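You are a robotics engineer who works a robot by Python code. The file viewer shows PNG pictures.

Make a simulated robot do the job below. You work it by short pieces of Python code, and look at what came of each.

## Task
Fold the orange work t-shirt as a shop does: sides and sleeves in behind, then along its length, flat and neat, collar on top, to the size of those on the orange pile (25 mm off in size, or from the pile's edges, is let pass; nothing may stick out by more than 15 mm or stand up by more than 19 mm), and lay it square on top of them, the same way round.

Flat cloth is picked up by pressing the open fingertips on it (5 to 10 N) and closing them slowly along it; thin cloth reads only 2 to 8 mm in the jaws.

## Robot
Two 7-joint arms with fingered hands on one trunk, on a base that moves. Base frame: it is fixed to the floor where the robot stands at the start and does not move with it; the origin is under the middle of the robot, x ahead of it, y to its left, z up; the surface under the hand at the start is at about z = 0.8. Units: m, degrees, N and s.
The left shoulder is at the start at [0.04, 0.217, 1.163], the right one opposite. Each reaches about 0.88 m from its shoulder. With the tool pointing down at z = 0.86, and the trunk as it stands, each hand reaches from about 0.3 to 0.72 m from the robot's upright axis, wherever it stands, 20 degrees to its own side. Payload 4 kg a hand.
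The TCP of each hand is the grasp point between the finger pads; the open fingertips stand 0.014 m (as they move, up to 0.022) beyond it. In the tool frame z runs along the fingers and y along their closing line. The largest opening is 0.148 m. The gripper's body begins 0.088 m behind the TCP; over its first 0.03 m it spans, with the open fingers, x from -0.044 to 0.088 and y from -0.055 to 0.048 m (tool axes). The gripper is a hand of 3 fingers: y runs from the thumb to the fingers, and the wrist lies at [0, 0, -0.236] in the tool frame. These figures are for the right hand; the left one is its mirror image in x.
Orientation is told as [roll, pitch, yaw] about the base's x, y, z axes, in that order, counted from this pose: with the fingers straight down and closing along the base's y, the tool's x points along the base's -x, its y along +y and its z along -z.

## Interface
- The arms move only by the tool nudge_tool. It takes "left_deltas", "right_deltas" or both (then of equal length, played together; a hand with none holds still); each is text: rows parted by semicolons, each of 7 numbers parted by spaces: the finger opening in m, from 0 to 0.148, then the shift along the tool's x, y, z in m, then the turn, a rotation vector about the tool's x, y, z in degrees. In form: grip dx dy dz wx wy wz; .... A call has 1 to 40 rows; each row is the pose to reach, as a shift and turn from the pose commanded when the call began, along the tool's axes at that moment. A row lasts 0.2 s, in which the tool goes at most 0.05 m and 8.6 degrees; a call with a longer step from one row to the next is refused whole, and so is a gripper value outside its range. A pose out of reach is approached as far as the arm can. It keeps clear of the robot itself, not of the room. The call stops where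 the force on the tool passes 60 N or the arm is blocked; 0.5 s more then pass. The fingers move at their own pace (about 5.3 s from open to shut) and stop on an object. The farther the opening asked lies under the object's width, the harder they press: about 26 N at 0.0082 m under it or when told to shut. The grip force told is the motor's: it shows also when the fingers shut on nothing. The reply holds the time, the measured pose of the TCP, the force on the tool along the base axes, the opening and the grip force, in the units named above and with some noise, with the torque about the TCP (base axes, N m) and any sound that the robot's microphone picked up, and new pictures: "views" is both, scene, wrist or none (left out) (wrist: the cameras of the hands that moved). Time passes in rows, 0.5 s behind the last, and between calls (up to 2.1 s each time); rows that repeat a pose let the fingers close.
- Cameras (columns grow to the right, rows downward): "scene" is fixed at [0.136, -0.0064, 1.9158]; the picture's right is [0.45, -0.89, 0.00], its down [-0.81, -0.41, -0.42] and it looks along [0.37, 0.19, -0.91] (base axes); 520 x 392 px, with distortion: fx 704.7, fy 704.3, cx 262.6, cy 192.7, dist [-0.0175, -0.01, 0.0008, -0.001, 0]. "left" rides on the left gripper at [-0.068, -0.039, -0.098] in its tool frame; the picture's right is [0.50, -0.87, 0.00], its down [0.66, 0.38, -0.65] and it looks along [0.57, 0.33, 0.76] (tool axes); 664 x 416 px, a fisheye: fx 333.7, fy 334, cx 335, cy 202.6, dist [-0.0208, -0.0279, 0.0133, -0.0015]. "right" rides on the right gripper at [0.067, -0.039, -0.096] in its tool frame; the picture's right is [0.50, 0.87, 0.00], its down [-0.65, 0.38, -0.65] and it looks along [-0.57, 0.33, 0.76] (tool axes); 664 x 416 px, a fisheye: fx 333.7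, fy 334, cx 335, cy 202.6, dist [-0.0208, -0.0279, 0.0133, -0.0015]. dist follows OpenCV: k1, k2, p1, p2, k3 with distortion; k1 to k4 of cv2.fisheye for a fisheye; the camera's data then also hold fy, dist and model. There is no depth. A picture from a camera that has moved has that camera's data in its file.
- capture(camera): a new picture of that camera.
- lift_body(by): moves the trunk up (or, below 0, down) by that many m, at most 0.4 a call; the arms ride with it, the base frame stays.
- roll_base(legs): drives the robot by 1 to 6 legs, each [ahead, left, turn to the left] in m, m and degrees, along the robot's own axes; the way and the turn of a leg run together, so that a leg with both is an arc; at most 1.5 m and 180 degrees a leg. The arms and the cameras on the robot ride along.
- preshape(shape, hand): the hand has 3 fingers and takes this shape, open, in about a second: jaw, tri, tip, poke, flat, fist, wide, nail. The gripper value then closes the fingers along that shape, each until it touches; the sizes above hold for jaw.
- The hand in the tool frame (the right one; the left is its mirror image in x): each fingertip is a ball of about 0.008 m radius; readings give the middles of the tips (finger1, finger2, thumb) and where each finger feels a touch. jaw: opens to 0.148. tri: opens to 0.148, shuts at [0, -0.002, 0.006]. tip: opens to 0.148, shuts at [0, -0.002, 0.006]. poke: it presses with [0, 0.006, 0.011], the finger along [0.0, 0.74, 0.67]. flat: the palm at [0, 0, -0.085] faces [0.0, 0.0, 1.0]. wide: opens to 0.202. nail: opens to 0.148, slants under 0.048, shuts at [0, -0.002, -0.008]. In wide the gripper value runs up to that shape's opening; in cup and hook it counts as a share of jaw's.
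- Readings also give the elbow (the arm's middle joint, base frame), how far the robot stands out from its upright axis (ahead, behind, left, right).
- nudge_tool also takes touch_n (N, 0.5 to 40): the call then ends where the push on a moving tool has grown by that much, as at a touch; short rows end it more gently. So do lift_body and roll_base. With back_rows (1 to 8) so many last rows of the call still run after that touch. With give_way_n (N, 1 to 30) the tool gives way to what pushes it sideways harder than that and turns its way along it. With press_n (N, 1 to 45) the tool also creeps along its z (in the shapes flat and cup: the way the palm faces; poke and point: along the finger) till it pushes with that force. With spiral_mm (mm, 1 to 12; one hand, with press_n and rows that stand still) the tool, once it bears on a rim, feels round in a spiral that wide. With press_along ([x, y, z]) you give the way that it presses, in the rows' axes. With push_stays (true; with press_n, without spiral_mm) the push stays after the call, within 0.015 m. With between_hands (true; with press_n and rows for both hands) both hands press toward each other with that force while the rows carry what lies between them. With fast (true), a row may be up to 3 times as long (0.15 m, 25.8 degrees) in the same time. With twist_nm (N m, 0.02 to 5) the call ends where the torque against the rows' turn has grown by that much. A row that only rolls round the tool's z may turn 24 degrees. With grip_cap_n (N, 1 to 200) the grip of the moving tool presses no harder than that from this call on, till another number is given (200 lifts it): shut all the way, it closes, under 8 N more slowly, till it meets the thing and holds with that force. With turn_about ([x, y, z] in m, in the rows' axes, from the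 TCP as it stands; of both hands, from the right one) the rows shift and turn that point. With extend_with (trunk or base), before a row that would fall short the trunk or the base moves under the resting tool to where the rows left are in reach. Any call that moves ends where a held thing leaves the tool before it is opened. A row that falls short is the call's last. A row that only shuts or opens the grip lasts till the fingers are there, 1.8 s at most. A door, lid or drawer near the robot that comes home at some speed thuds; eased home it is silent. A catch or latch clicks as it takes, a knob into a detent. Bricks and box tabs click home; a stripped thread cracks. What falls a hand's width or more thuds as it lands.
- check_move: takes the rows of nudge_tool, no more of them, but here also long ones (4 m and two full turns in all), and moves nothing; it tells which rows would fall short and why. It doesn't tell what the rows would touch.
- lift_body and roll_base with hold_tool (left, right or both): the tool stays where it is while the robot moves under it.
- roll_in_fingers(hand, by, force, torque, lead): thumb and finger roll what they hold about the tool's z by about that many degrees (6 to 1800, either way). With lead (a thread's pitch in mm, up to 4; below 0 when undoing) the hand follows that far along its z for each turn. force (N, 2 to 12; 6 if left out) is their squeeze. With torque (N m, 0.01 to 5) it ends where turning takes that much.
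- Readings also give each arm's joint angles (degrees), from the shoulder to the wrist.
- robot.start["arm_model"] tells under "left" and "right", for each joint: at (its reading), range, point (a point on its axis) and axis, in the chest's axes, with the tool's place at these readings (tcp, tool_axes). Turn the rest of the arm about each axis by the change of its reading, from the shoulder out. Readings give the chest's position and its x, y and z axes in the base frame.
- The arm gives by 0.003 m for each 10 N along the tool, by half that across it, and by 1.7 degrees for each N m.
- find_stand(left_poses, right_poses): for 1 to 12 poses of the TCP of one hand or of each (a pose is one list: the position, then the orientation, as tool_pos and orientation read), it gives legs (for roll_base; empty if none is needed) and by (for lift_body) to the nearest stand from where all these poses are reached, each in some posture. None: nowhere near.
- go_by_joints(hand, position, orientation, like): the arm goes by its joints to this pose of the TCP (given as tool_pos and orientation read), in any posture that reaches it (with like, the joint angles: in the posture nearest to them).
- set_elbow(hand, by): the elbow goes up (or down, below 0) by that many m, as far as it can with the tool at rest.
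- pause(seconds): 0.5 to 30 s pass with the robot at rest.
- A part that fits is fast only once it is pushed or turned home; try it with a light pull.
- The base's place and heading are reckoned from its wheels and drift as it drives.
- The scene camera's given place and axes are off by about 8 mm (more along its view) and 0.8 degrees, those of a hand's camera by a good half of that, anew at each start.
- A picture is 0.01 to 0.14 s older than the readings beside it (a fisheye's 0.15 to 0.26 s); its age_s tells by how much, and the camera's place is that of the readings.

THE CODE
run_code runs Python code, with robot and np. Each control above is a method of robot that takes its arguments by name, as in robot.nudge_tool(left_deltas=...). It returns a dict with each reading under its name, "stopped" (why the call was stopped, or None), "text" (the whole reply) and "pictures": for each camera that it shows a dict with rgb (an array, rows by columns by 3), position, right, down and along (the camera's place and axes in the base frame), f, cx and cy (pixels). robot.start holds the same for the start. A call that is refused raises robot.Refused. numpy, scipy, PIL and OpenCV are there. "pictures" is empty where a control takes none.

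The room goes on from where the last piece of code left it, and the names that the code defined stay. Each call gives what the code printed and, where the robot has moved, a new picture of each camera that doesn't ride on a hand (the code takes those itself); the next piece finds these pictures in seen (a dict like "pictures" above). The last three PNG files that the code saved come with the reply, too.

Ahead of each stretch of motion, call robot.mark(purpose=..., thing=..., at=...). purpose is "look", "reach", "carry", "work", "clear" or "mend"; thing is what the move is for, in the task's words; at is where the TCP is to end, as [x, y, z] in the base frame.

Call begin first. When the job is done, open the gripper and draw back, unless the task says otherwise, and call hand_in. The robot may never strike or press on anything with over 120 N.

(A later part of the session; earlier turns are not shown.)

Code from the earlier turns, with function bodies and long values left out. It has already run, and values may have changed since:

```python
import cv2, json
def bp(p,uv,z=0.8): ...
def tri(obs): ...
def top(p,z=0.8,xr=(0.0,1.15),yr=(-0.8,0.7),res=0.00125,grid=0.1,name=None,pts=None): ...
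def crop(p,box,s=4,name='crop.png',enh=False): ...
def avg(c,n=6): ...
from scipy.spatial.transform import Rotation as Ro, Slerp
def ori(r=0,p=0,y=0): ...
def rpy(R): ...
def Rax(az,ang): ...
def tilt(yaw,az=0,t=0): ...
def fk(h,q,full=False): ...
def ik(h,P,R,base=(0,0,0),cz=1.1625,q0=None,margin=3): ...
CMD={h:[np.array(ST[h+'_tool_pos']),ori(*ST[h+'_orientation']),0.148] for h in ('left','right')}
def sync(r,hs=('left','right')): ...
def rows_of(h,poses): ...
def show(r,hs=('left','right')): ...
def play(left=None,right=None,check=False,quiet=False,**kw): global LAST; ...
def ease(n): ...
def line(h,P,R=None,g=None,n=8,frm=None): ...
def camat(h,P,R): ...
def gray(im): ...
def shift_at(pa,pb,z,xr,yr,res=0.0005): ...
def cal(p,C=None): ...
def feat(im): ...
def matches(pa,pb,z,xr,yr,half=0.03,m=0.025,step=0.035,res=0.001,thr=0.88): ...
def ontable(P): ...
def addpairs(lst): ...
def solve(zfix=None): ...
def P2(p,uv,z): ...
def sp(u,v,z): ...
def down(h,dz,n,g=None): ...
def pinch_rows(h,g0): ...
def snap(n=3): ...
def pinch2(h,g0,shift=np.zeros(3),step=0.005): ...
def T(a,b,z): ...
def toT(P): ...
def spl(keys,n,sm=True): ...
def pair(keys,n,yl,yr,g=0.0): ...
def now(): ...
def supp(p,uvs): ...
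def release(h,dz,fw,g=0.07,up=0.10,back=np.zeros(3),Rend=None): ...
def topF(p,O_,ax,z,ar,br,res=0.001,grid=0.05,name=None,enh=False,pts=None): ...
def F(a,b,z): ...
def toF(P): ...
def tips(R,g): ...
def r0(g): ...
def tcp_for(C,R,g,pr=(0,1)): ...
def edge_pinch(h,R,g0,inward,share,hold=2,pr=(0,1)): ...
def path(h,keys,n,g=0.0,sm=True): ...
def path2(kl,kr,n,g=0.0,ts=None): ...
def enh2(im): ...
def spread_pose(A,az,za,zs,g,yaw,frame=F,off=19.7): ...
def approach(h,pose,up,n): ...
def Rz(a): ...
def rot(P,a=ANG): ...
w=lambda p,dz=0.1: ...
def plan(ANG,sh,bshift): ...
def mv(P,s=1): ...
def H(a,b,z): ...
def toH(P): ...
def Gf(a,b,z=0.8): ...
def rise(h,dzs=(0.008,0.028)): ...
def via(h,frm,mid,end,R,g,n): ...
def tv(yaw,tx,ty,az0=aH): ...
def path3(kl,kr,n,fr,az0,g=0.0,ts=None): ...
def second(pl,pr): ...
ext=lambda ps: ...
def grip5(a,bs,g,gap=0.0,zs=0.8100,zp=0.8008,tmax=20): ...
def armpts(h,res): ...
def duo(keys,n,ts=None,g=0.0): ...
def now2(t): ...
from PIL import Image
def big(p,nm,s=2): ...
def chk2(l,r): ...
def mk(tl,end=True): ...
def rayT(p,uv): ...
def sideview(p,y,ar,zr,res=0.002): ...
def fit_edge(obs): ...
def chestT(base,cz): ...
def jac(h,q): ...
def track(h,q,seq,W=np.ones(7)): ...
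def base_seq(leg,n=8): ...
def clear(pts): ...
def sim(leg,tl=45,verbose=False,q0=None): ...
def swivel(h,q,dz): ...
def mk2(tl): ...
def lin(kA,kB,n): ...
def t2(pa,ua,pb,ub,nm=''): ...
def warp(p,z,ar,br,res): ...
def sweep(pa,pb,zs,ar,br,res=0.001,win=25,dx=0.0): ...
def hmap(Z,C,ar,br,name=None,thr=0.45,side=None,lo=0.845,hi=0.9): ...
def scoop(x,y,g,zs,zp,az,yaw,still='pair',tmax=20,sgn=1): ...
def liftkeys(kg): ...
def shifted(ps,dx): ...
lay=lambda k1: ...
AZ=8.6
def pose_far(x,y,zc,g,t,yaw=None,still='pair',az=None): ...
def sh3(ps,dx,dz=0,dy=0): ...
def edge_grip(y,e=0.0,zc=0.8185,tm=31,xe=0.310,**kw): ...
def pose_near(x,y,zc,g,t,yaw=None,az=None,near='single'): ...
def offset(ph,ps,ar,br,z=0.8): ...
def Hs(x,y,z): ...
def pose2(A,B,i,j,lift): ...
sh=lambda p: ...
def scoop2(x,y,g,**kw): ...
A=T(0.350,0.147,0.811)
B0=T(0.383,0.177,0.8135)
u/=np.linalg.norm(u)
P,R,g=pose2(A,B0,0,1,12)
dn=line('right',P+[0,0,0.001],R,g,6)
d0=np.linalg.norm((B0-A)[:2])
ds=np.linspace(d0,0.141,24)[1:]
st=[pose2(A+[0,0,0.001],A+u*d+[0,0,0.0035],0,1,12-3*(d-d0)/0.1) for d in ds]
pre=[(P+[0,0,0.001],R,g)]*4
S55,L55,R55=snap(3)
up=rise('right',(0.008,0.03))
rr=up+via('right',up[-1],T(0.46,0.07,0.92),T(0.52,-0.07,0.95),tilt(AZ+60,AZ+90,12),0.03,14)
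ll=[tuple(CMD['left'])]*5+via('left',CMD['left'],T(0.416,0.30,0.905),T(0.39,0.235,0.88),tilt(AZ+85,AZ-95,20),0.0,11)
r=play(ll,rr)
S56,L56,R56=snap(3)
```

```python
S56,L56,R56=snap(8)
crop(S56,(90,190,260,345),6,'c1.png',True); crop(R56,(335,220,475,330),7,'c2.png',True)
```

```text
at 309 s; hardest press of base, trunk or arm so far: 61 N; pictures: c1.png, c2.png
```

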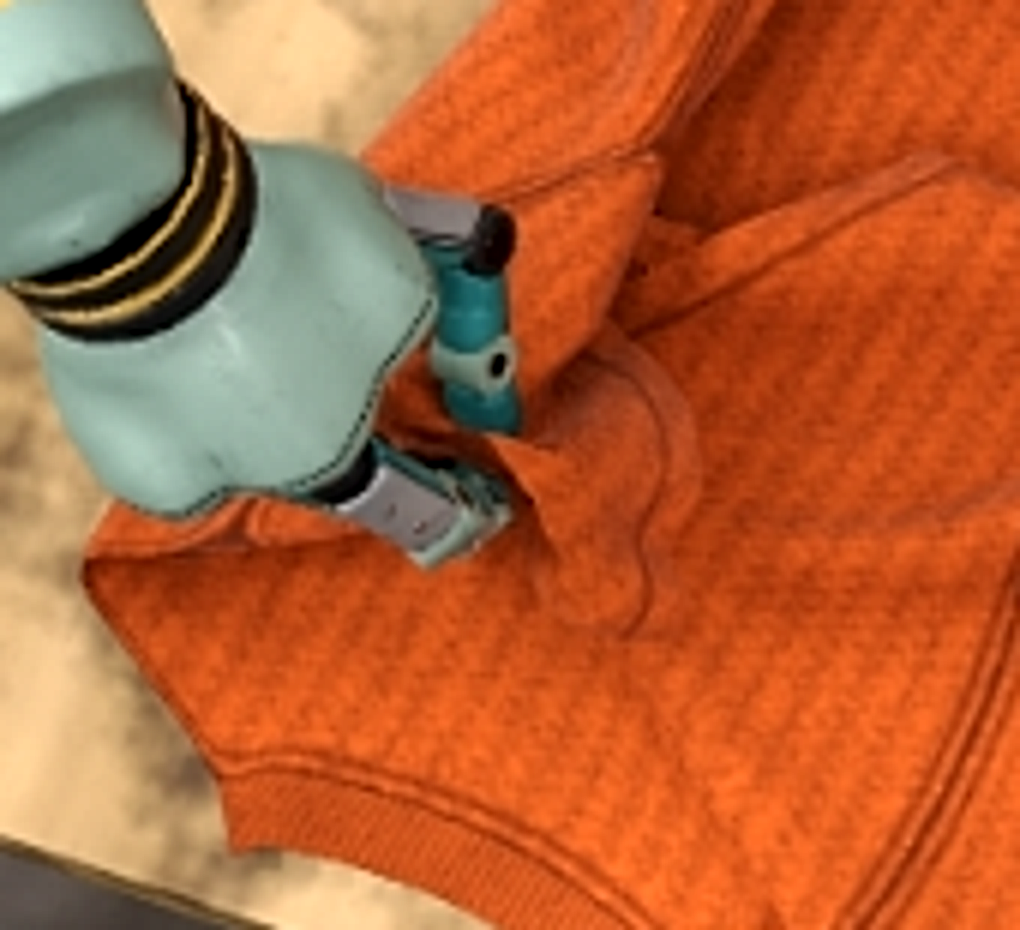

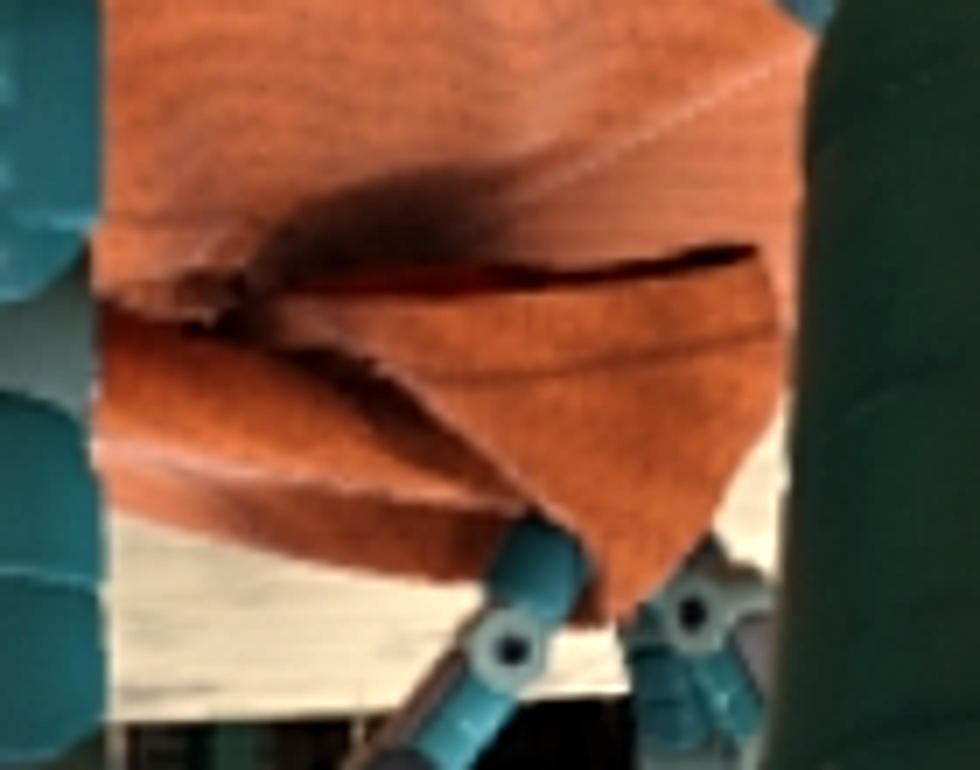

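```python
def t3(pa,ua,pb,ub,nm=''):
    pa=dict(cal(pa)); 
    if np.linalg.norm(pa['position'][2]-1.9)<0.2: pa['position']=np.array(pa['position'])+T(-0.003,0.014,0)
    X,e=tri([(pa,np.array(ua,float)),(cal(pb),np.array(ub,float))]); print(nm,toT(X).round(4),np.round(e,1).tolist()); return X
t3(S56,(194.2,296.2),R56,(442.4,254.5),'tip')
ll=via('left',CMD['left'],T(0.388,0.197,0.866),T(0.388,0.192,0.828),tilt(AZ+85,AZ-95,27),0.0,10)
print([toT(p[0]).round(3).tolist() for p in ll]); print(chk2(ll,None))
robot.mark(purpose='work',thing="orange t-shirt's left sleeve",at=[float(x) for x in ll[-1][0]])
r=play(ll,None,quiet=True); show(r,['left'])
S57,L57,R57=snap(5); big(L57,'l',2); crop(R57,(335,190,475,330),6,'c2.png',True); topF(S57,(0,0),8.7,0.803,(0.24,0.92),(-0.12,0.48),0.0008,0.05,name='ts.png',enh=True)
```

```text
tip [0.3848 0.1845 0.8393] [[0.2, 1.1], [-1.1, 0.7]]
[[0.39, 0.228, 0.88], [0.389, 0.22, 0.878], [0.389, 0.211, 0.876], [0.388, 0.202, 0.872], [0.388, 0.197, 0.867], [0.388, 0.195, 0.86], [0.388, 0.194, 0.852], [0.388, 0.193, 0.843], [0.388, 0.192, 0.834], [0.388, 0.192, 0.828]]
every row is in reach
t 312.3 stopped None
left [0.354, 0.2479, 0.8284] [-0.1, 27.1, 93.6] F [-0.7, -0.1, 0.0] gap 0.0179 gf 26.1 q [83.6, 36.6, -88.2, 111.0, -107.0, 76.3, 45.2]
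   tips [[-0.0049, -0.0078, 0.0052], [0.0039, -0.0097, 0.0045], [-0.0001, -0.0258, 0.0032]] elbow [0.199, 0.594, 1.044]
base [-0.0801, 0.1348, 9.1] chest [-0.0766, 0.1349, 1.0773]
   left joints allow a turn about the tool's z of [220.0, -160.0]
   hardest press of base, trunk or arm so far 61 N
   stops so far 1
at 312 s; hardest press of base, trunk or arm so far: 61 N; pictures: scene, l.png, c2.png, ts.png
```

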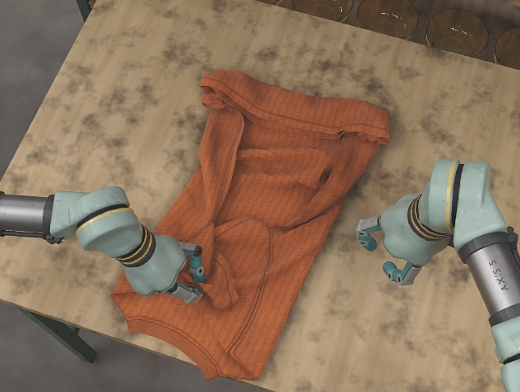

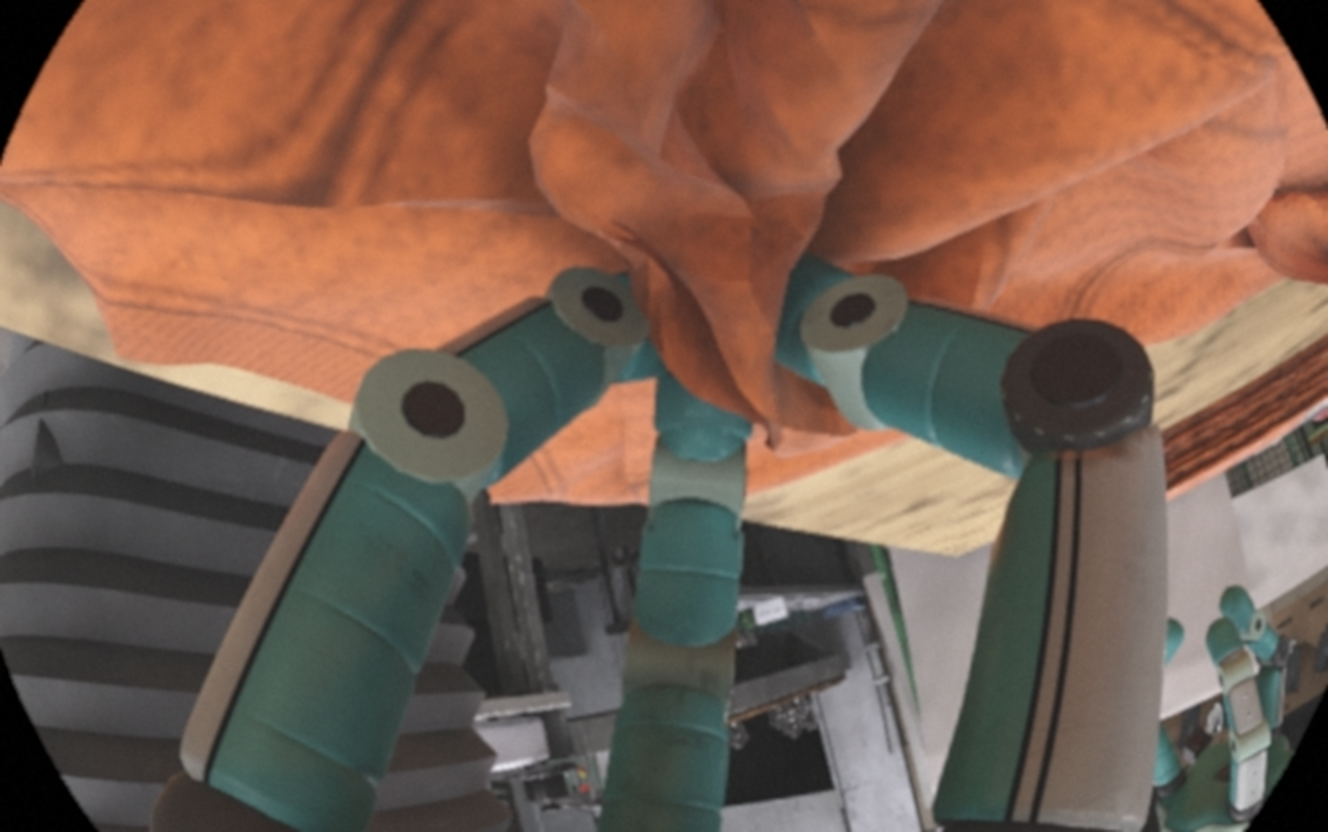

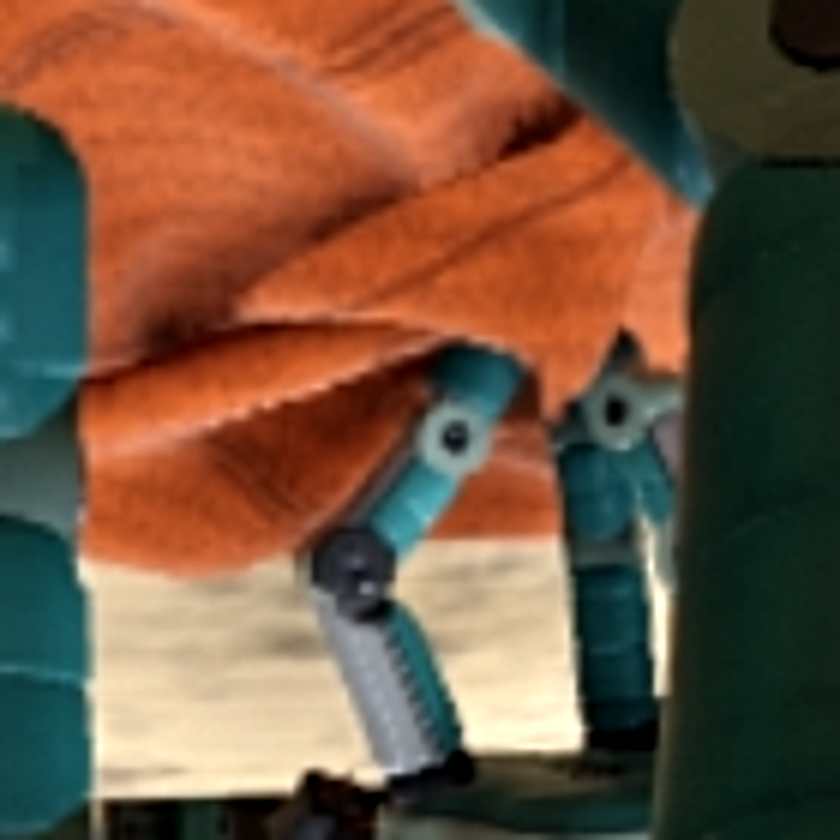

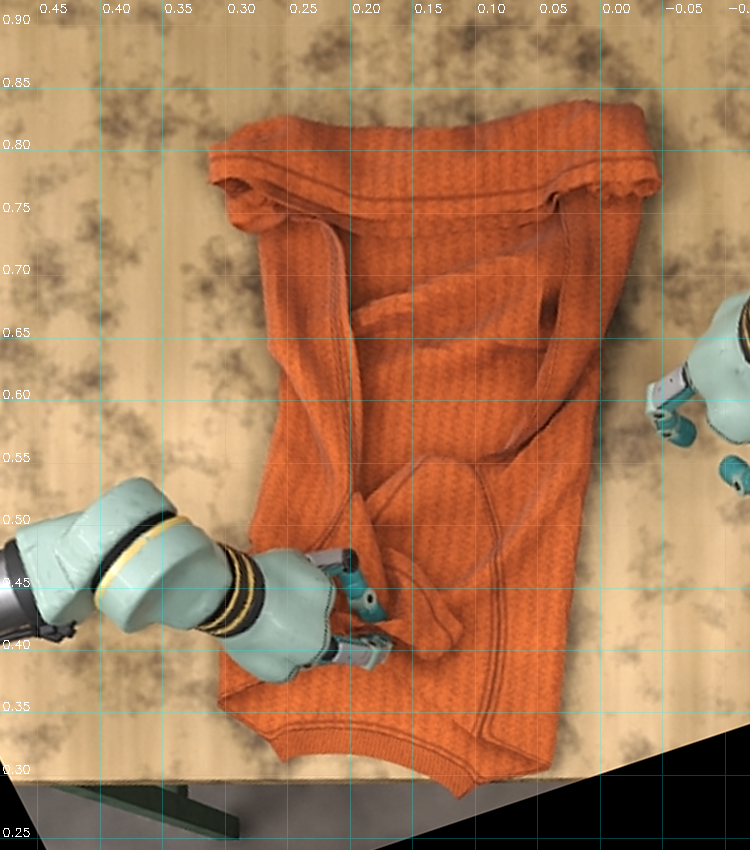

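```python
P0,R0_,_=CMD['left']
sl=Slerp([0,1],Ro.from_matrix([R0_,tilt(AZ+88,AZ-92,12)]))
op=[(P0+T(0.012,0,-0.001)*s,sl(s).as_matrix(),0.018+0.042*s) for s in np.linspace(0,1,9)[1:]]
upl=[(op[-1][0]+[0,0,d],op[-1][1],0.06) for d in (0.01,0.032)]
RL=tilt(AZ+90,AZ,15); RR=tilt(AZ+30,AZ,15)
ll=op+upl+via('left',upl[-1],T(0.46,0.235,0.92),T(0.555,0.275,0.925),RL,0.04,10)
rr=[tuple(CMD['right'])]*10+line('right',T(0.555,0.03,0.925),RR,0.04,10)
print(chk2(ll,rr))
print({k:LAST[k] for k in LAST if 'stand' in k})
for h,R in (('left',RL),('right',RR)): print([toT(t).round(3) for t in tips(R,0.04)])
```

```text
every row is in reach
{'stands out': [0.64, 0.28, 0.47, 0.49]}
[array([-0.012, -0.025, -0.009]), array([-0.012,  0.025, -0.009]), array([ 0.029, -0.   ,  0.002])]
[array([-0.026,  0.   , -0.013]), array([ 0.015,  0.025, -0.002]), array([ 0.015, -0.025, -0.002])]
at 312 s; hardest press of base, trunk or arm so far: 61 N; pictures: scene
```

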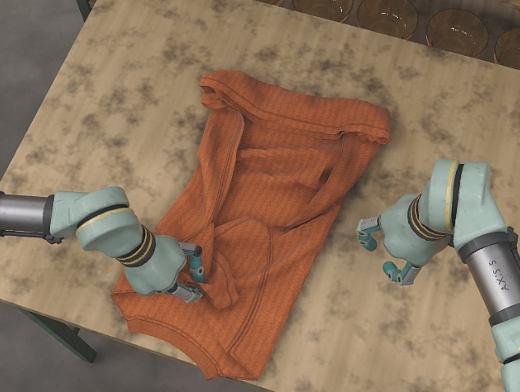

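```python
RL=tilt(AZ+150,AZ,12); RR=tilt(AZ+30,AZ,12)
ll=op+upl+via('left',upl[-1],T(0.46,0.235,0.915),T(0.545,0.275,0.925),RL,0.04,12)
rr=[tuple(CMD['right'])]*12+line('right',T(0.545,0.03,0.925),RR,0.04,10)
print(chk2(ll,rr))
robot.mark(purpose='clear',thing="orange t-shirt's left sleeve",at=[float(x) for x in ll[-1][0]])
r=play(ll,rr,quiet=True)
S58=avg('scene',3); S58['cam']='scene'; topF(S58,(0,0),8.7,0.803,(0.24,0.92),(-0.12,0.48),0.0008,0.05,name='ts.png',enh=True)
robot.mark(purpose='reach',thing="orange t-shirt's hem",at=[float(x) for x in T(0.655,0.03,0.925)])
r=robot.roll_base(legs=[[0.11,0,0]]); LAST=r; sync(r); show(r); print(toT(np.r_[r['robot x, y, heading'][:2],0]))
S59,L59,R59=snap(5); big(L59,'l',2); big(R59,'r',2)
```

```text
every row is in reach
t 319.3 stopped None
left [0.6044, 0.3724, 0.9235] [-6.1, 10.3, 157.9] F [-0.1, 0.7, -0.8] gap 0.0389 gf 0.0 q [102.4, 25.1, -95.9, 82.9, -120.5, 101.3, 85.7]
   tips [[-0.0239, 0.0144, 0.0057], [0.0239, 0.0142, 0.0059], [-0.0002, -0.0282, 0.0061]] elbow [0.342, 0.551, 1.149]
right [0.6425, 0.1287, 0.9225] [-6.3, -10.4, 39.1] F [-0.3, -0.8, 0.1] gap 0.0403 gf 0.1 q [110.9, 22.4, -110.9, 83.1, -105.7, 87.9, 92.6]
   tips [[0.0239, 0.0142, 0.006], [-0.0237, 0.0134, 0.0064], [0.0003, -0.0279, 0.006]] elbow [0.442, -0.116, 1.192]
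base [0.0229, 0.1525, 9.0] chest [0.0318, 0.1526, 1.0773]
   hardest press of base, trunk or arm so far 61 N
   stops so far 1
[0.04570379 0.14728144 0.        ]
at 319 s; hardest press of base, trunk or arm so far: 61 N; pictures: scene, ts.png, l.png, r.png
```

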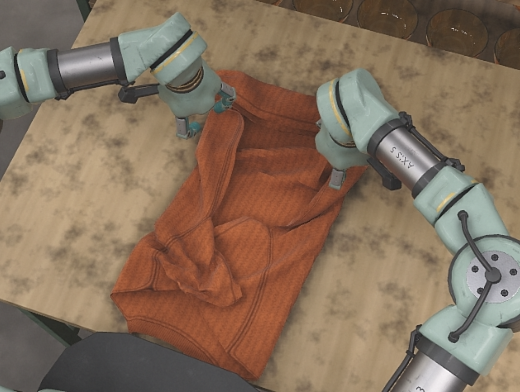

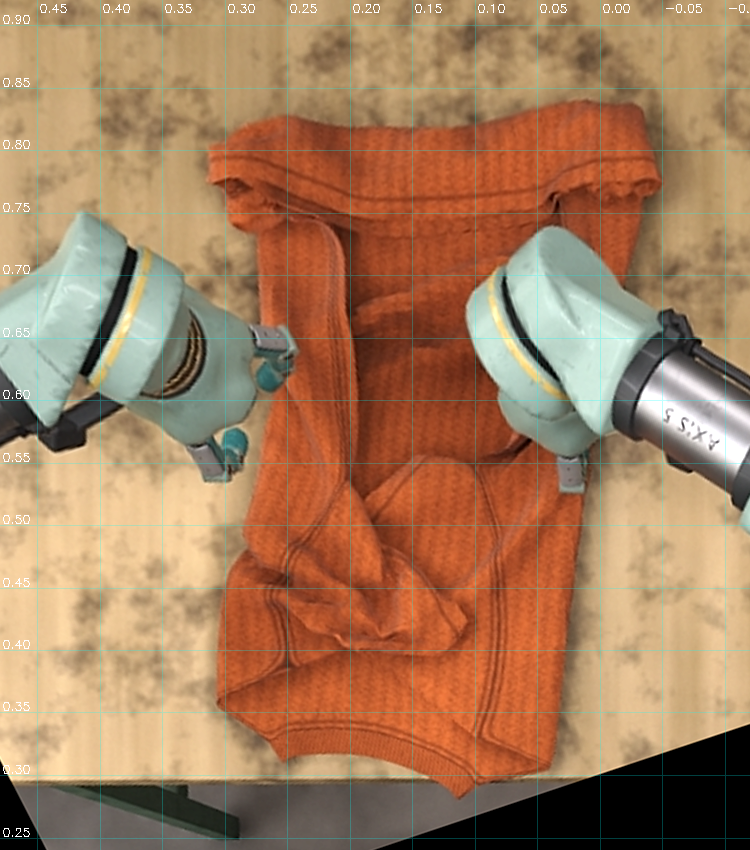

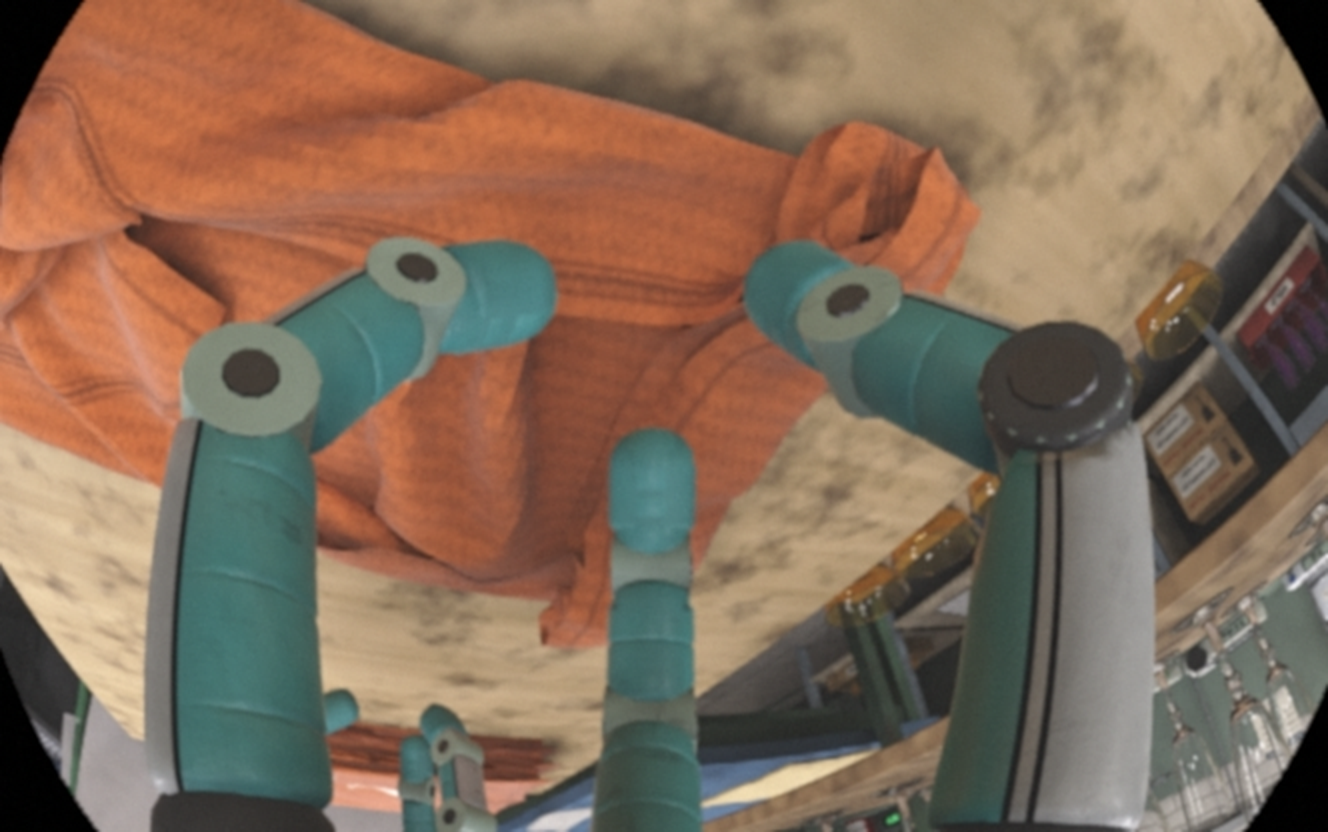

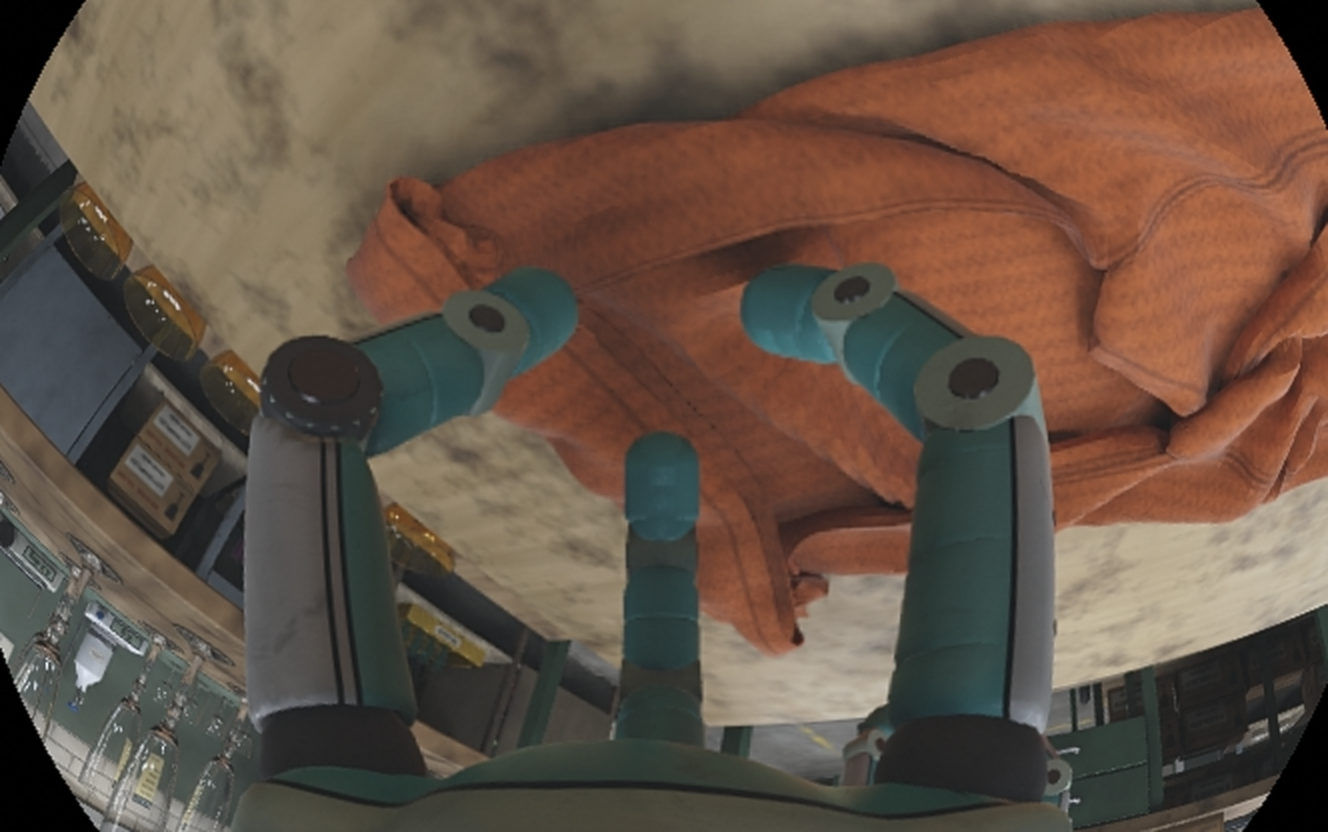

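```python
S59,L59,R59=snap(8)
print(offset(L59,S59,(0.55,0.75),(0.33,0.42)),offset(R59,S59,(0.55,0.75),(-0.13,-0.04)))
crop(S58,(185,55,405,215),5,'c1.png',True); crop(S59,(100,185,300,375),5,'c2.png',True)
a=topF(L59,(0,0),8.7,0.815,(0.5,0.9),(-0.07,0.35),0.0007,0.05,enh=True); b=topF(R59,(0,0),8.7,0.815,(0.5,0.9),(-0.07,0.35),0.0007,0.05,enh=True); Image.fromarray(np.hstack([a,b])).save('tt.png')
```

```text
(np.float64(0.03), np.float64(-0.03), 0.15) (np.float64(0.014), np.float64(0.026), 0.28)
at 319 s; hardest press of base, trunk or arm so far: 61 N; pictures: c1.png, c2.png, tt.png
```

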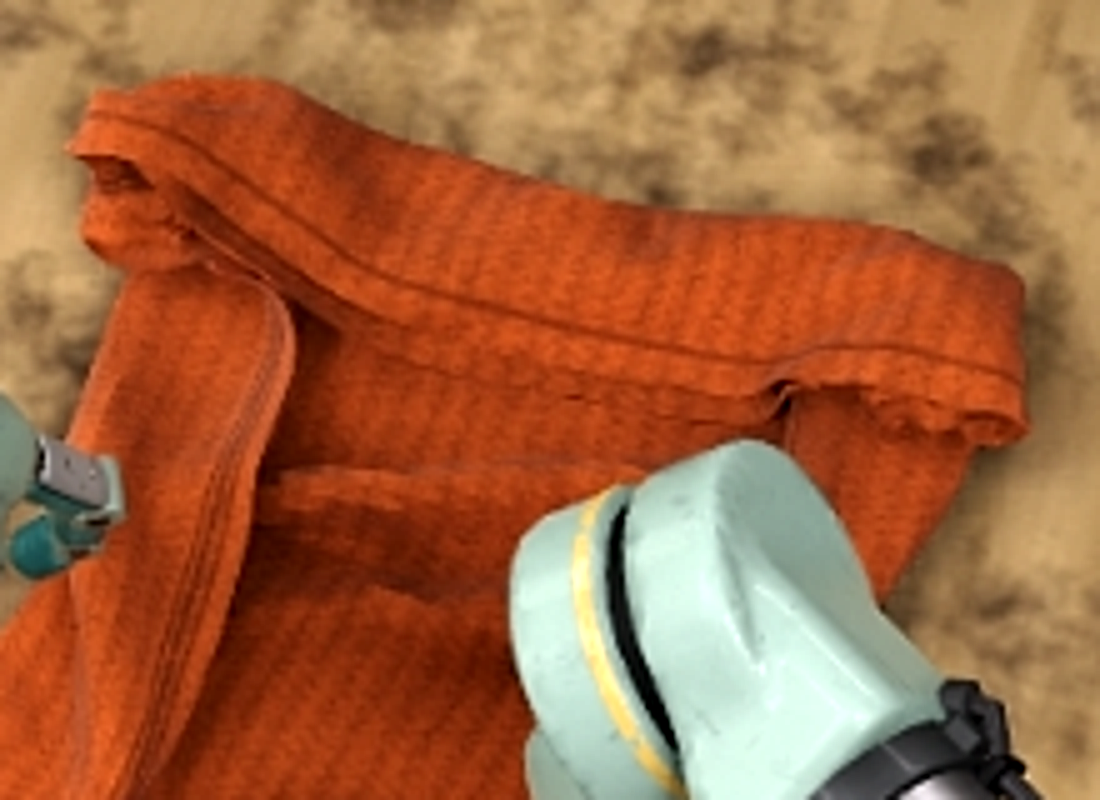

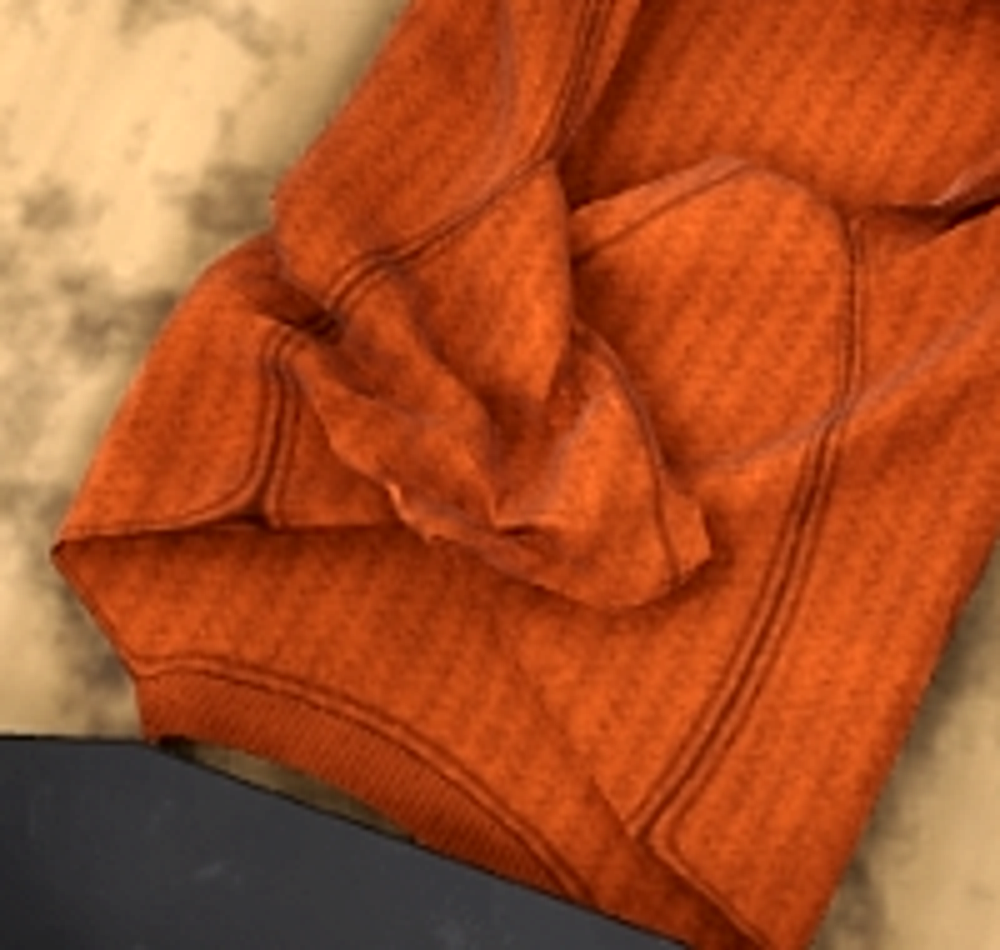

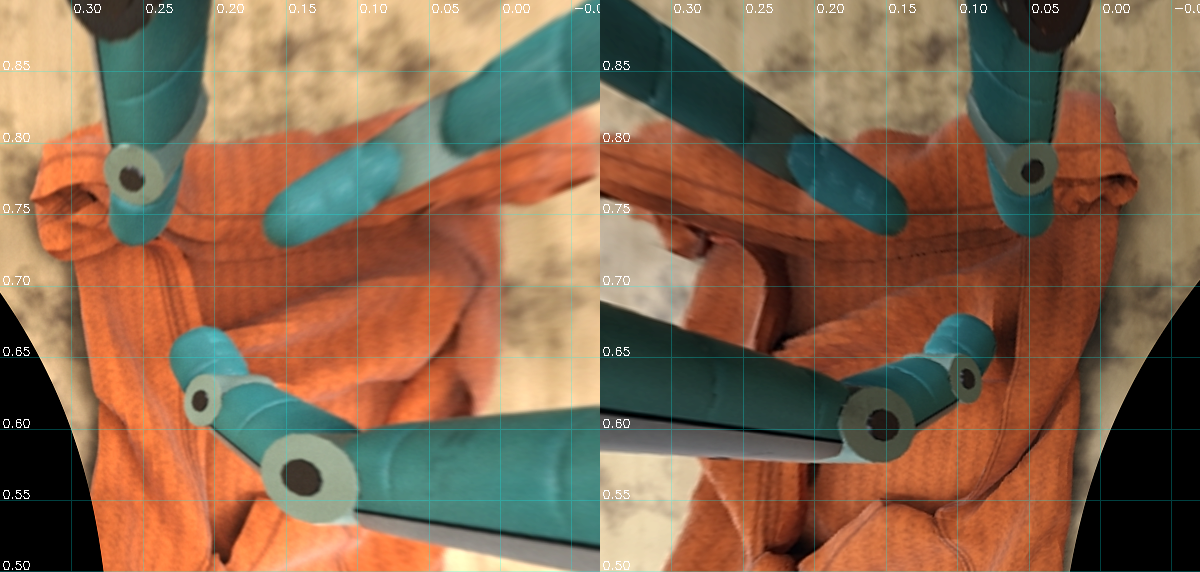

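```python
t2(L59,(938,147),R59,(801,641),'left cuff corner top')
t2(L59,(541,641),R59,(392,186),'right cuff corner top')
t2(L59,(140,218),R59,(1170,428),'left armpit')
t2(L59,(222,303),R59,(1093,348),'right sleeve lower corner?')
zs=np.arange(0.80,0.875,0.002); ar=(0.45,0.86); br=(-0.05,0.33)
S58b=dict(S58); S58b['position']=S58['position']+T(-0.003,0.02,0)
S59b=dict(S59); S59b['position']=S59['position']+T(-0.003,0.02,0)
out=[]
for pa,pb in ((L59,R59),(L59,S59b),(R59,S59b)):
    Z,C=sweep(pa,pb,zs,ar,br,win=21); out.append(hmap(Z,C,ar,br,lo=0.8,hi=0.87,thr=0.4))
Image.fromarray(np.hstack(out[:2])).save('h1.png'); Image.fromarray(np.hstack([out[2],cv2.resize(topF(S58b,(0,0),8.7,0.815,ar,br,0.0005,0.05,enh=True),out[2].shape[1::-1])])).save('h2.png')
```

```text
left cuff corner top [0.7505 0.3306 0.8309] [[2.1, 1.8], [1.0, -0.9]]
right cuff corner top [ 0.7584 -0.026   0.8309] [[-0.1, -0.1], [-0.3, 0.2]]
left armpit [0.5158 0.2062 0.8234] [[-0.7, -0.0], [-0.6, -0.1]]
right sleeve lower corner? [0.5477 0.1628 0.8051] [[-0.5, -0.1], [-0.5, -0.0]]
at 319 s; hardest press of base, trunk or arm so far: 61 N; pictures: h1.png, h2.png
```

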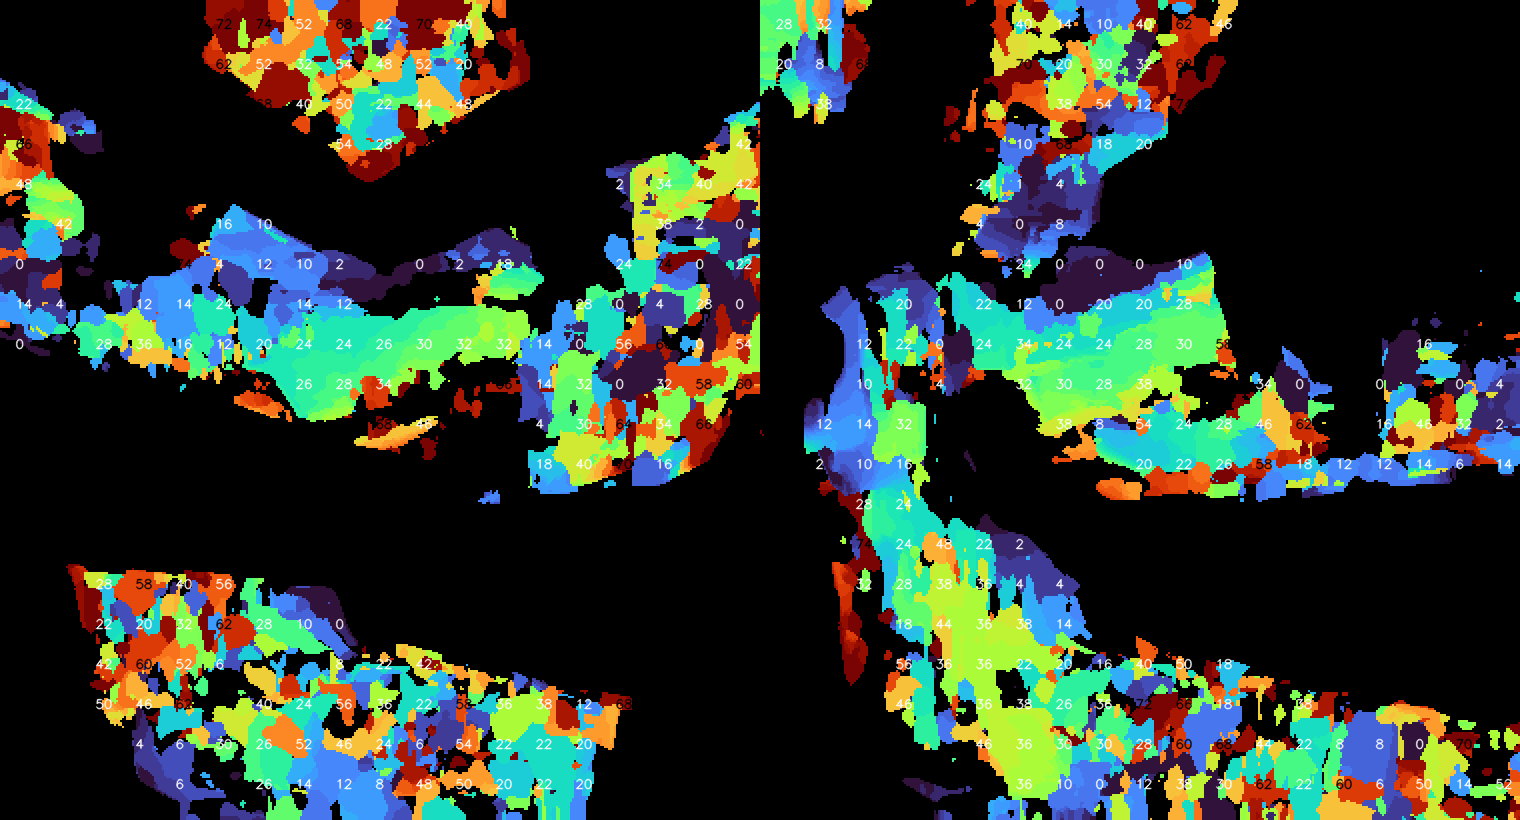

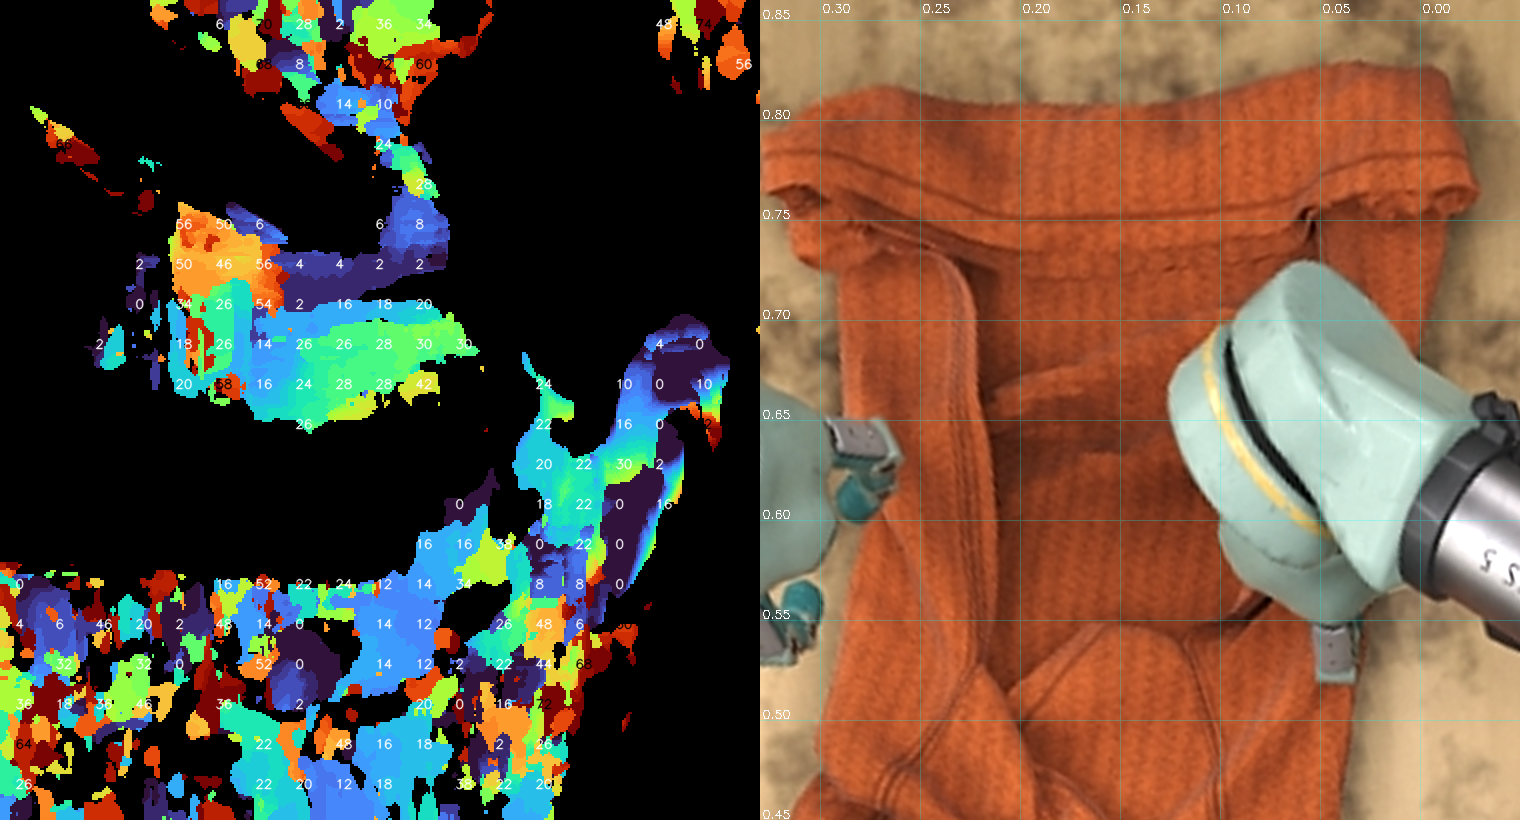

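```python
def best_ij(h,A,B,lift,side):
    "fingertip pair for pose2 whose third finger is on the given side (+1 left of A->B), nearest to the present turn"
    out=[]
    for i,j in [(0,1),(1,0),(0,2),(2,0),(1,2),(2,1)]:
        P,R,g=pose2(A,B,i,j,lift); k=3-i-j; C=P+tips(R,g)[k]
        if np.sign(np.cross(B-A,C-A)[2])==side: out.append((np.degrees(Ro.from_matrix(R@CMD[h][1].T).magnitude()),i,j))
    out.sort(); print(h,[(round(a),i,j) for a,i,j in out]); return out[0][1:]
yL,yR=0.262,0.030
A1={'left':T(0.715,yL,0.8135),'right':T(0.725,yR,0.8135)}
B1={'left':T(0.764,yL+0.004,0.8275),'right':T(0.772,yR-0.002,0.8275)}
IJ={h:best_ij(h,A1[h],B1[h],14,1) for h in A1}
seq={}
for h in A1:
    i,j=IJ[h]; a,b=A1[h],B1[h]
    p0=pose2(a+[0,0,0.001],b+[0,0,0.001],i,j,14)
    ap=via(h,CMD[h],p0[0]+T(-0.008,0,0.055),p0[0],p0[1],p0[2],12)
    dr=[pose2(a+T(-0.08*s,0,0.001),b+T(-0.08*s,0,0.001-0.0095*s),i,j,14) for s in ease(9)]
    a2=a+T(-0.08,0,0.001); b2=b+T(-0.08,0,-0.0085); u=b2-a2; u[2]=0; d0=np.linalg.norm(u); u/=d0
    sp=[pose2(a2,a2+u*d+[0,0,0.0045],i,j,14) for d in np.linspace(d0,0.141,23)[1:]]
    seq[h]=(ap,dr,sp)
print(chk2(seq['left'][0]+seq['left'][1],seq['right'][0]+seq['right'][1]))
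print(chk2(seq['left'][1][-1:]+seq['left'][2],seq['right'][1][-1:]+seq['right'][2]))
for h in seq: print(h,[toT(s[-1][0]).round(3) for s in seq[h]],[round(s[-1][2],3) for s in seq[h]])
```

```text
left [(38, 1, 0), (86, 0, 2), (156, 2, 1)]
right [(32, 0, 2), (93, 2, 1), (149, 1, 0)]
every row is in reach
every row is in reach
left [array([0.736, 0.277, 0.831]), array([0.658, 0.276, 0.826]), array([0.702, 0.306, 0.832])] [0.042, 0.04, 0.147]
right [array([0.746, 0.041, 0.83 ]), array([0.668, 0.041, 0.826]), array([0.717, 0.065, 0.832])] [0.04, 0.038, 0.147]
at 319 s; hardest press of base, trunk or arm so far: 61 N; pictures: scene
```

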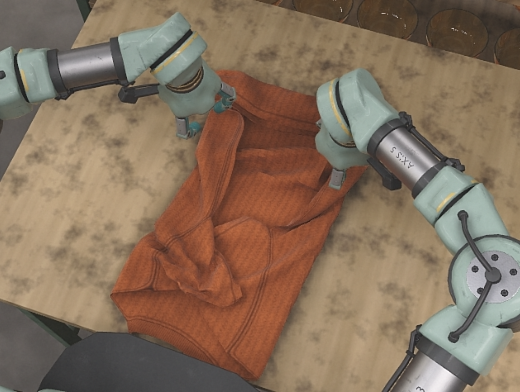

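```python
A1={'left':T(0.707,yL,0.8135),'right':T(0.722,yR,0.8135)}
B1={'left':T(0.756,yL+0.004,0.8275),'right':T(0.768,yR-0.002,0.8275)}
for h in A1:
    i,j=IJ[h]; a,b=A1[h],B1[h]
    p0=pose2(a+[0,0,0.001],b+[0,0,0.001],i,j,14)
    ap=via(h,CMD[h],p0[0]+T(-0.006,0,0.06),p0[0],p0[1],p0[2],12)
    dr=[p0]*3+[pose2(a+T(-0.08*s,0,0.001),b+T(-0.08*s,0,0.001-0.008*s),i,j,14)[:2]+(p0[2],) for s in ease(9)]
    seq[h]=(ap,dr)
robot.mark(purpose='reach',thing="orange t-shirt's hem",at=[float(x) for x in seq['right'][0][-1][0]])
r=play(seq['left'][0],seq['right'][0],quiet=True); print(r['left_ft_force'],r['right_ft_force'],r['stopped'])
robot.mark(purpose='work',thing="orange t-shirt's hem",at=[float(x) for x in seq['right'][1][-1][0]])
r=play(seq['left'][1],seq['right'][1],press_n=4)
def wt(r,h): return [toT(np.array(r[h+'_tool_pos'])+ori(*r[h+'_orientation'])@np.array(t)).round(4) for t in r[h+'_fingertips']]
for h in A1: print(h,wt(r,h),{k:r[k] for k in r if h in k and 'touch' in k})
S60,L60,R60=snap(4); big(L60,'l',2); big(R60,'r',2); big(S60,'s',2)
```

```text
[0.0, 1.0, 0.2] [-0.6, 0.3, 1.0] None
t 326.3 stopped None
left [0.6033, 0.3743, 0.8227] [-13.8, 7.7, -166.4] F [3.9, 1.6, 10.0] gap 0.042 gf 0.0 q [93.9, 15.0, -102.5, 72.6, -130.7, 107.7, 119.0]
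   tips [[-0.0235, 0.014, 0.0061], [0.024, 0.0142, 0.005], [0.0002, -0.0288, 0.0061]] elbow [0.375, 0.4941, 1.096]
right [0.6522, 0.1438, 0.8241] [-0.2, -16.1, 67.3] F [2.9, 2.2, 10.1] gap 0.0398 gf 0.0 q [95.8, 26.1, -105.6, 77.5, -100.1, 73.5, 60.4]
   tips [[0.0217, 0.0133, 0.0047], [-0.0239, 0.0126, 0.0061], [0.0002, -0.0273, 0.005]] elbow [0.456, -0.135, 1.105]
base [0.0229, 0.1525, 9.0] chest [0.0294, 0.1519, 1.0774]
   left joints allow a turn about the tool's z of [300.0, -70.0]
   right joints allow a turn about the tool's z of [110.0, -230.0]
   hardest press of base, trunk or arm so far 61 N
   stops so far 1
left [array([0.632 , 0.2648, 0.8104]), array([0.6788, 0.2683, 0.8177]), array([0.6505, 0.3081, 0.8237])] {}
right [array([0.6449, 0.0337, 0.8135]), array([0.6686, 0.0711, 0.8248]), array([0.6904, 0.0303, 0.8193])] {}
at 327 s; hardest press of base, trunk or arm so far: 61 N; pictures: scene, l.png, r.png, s.png
```

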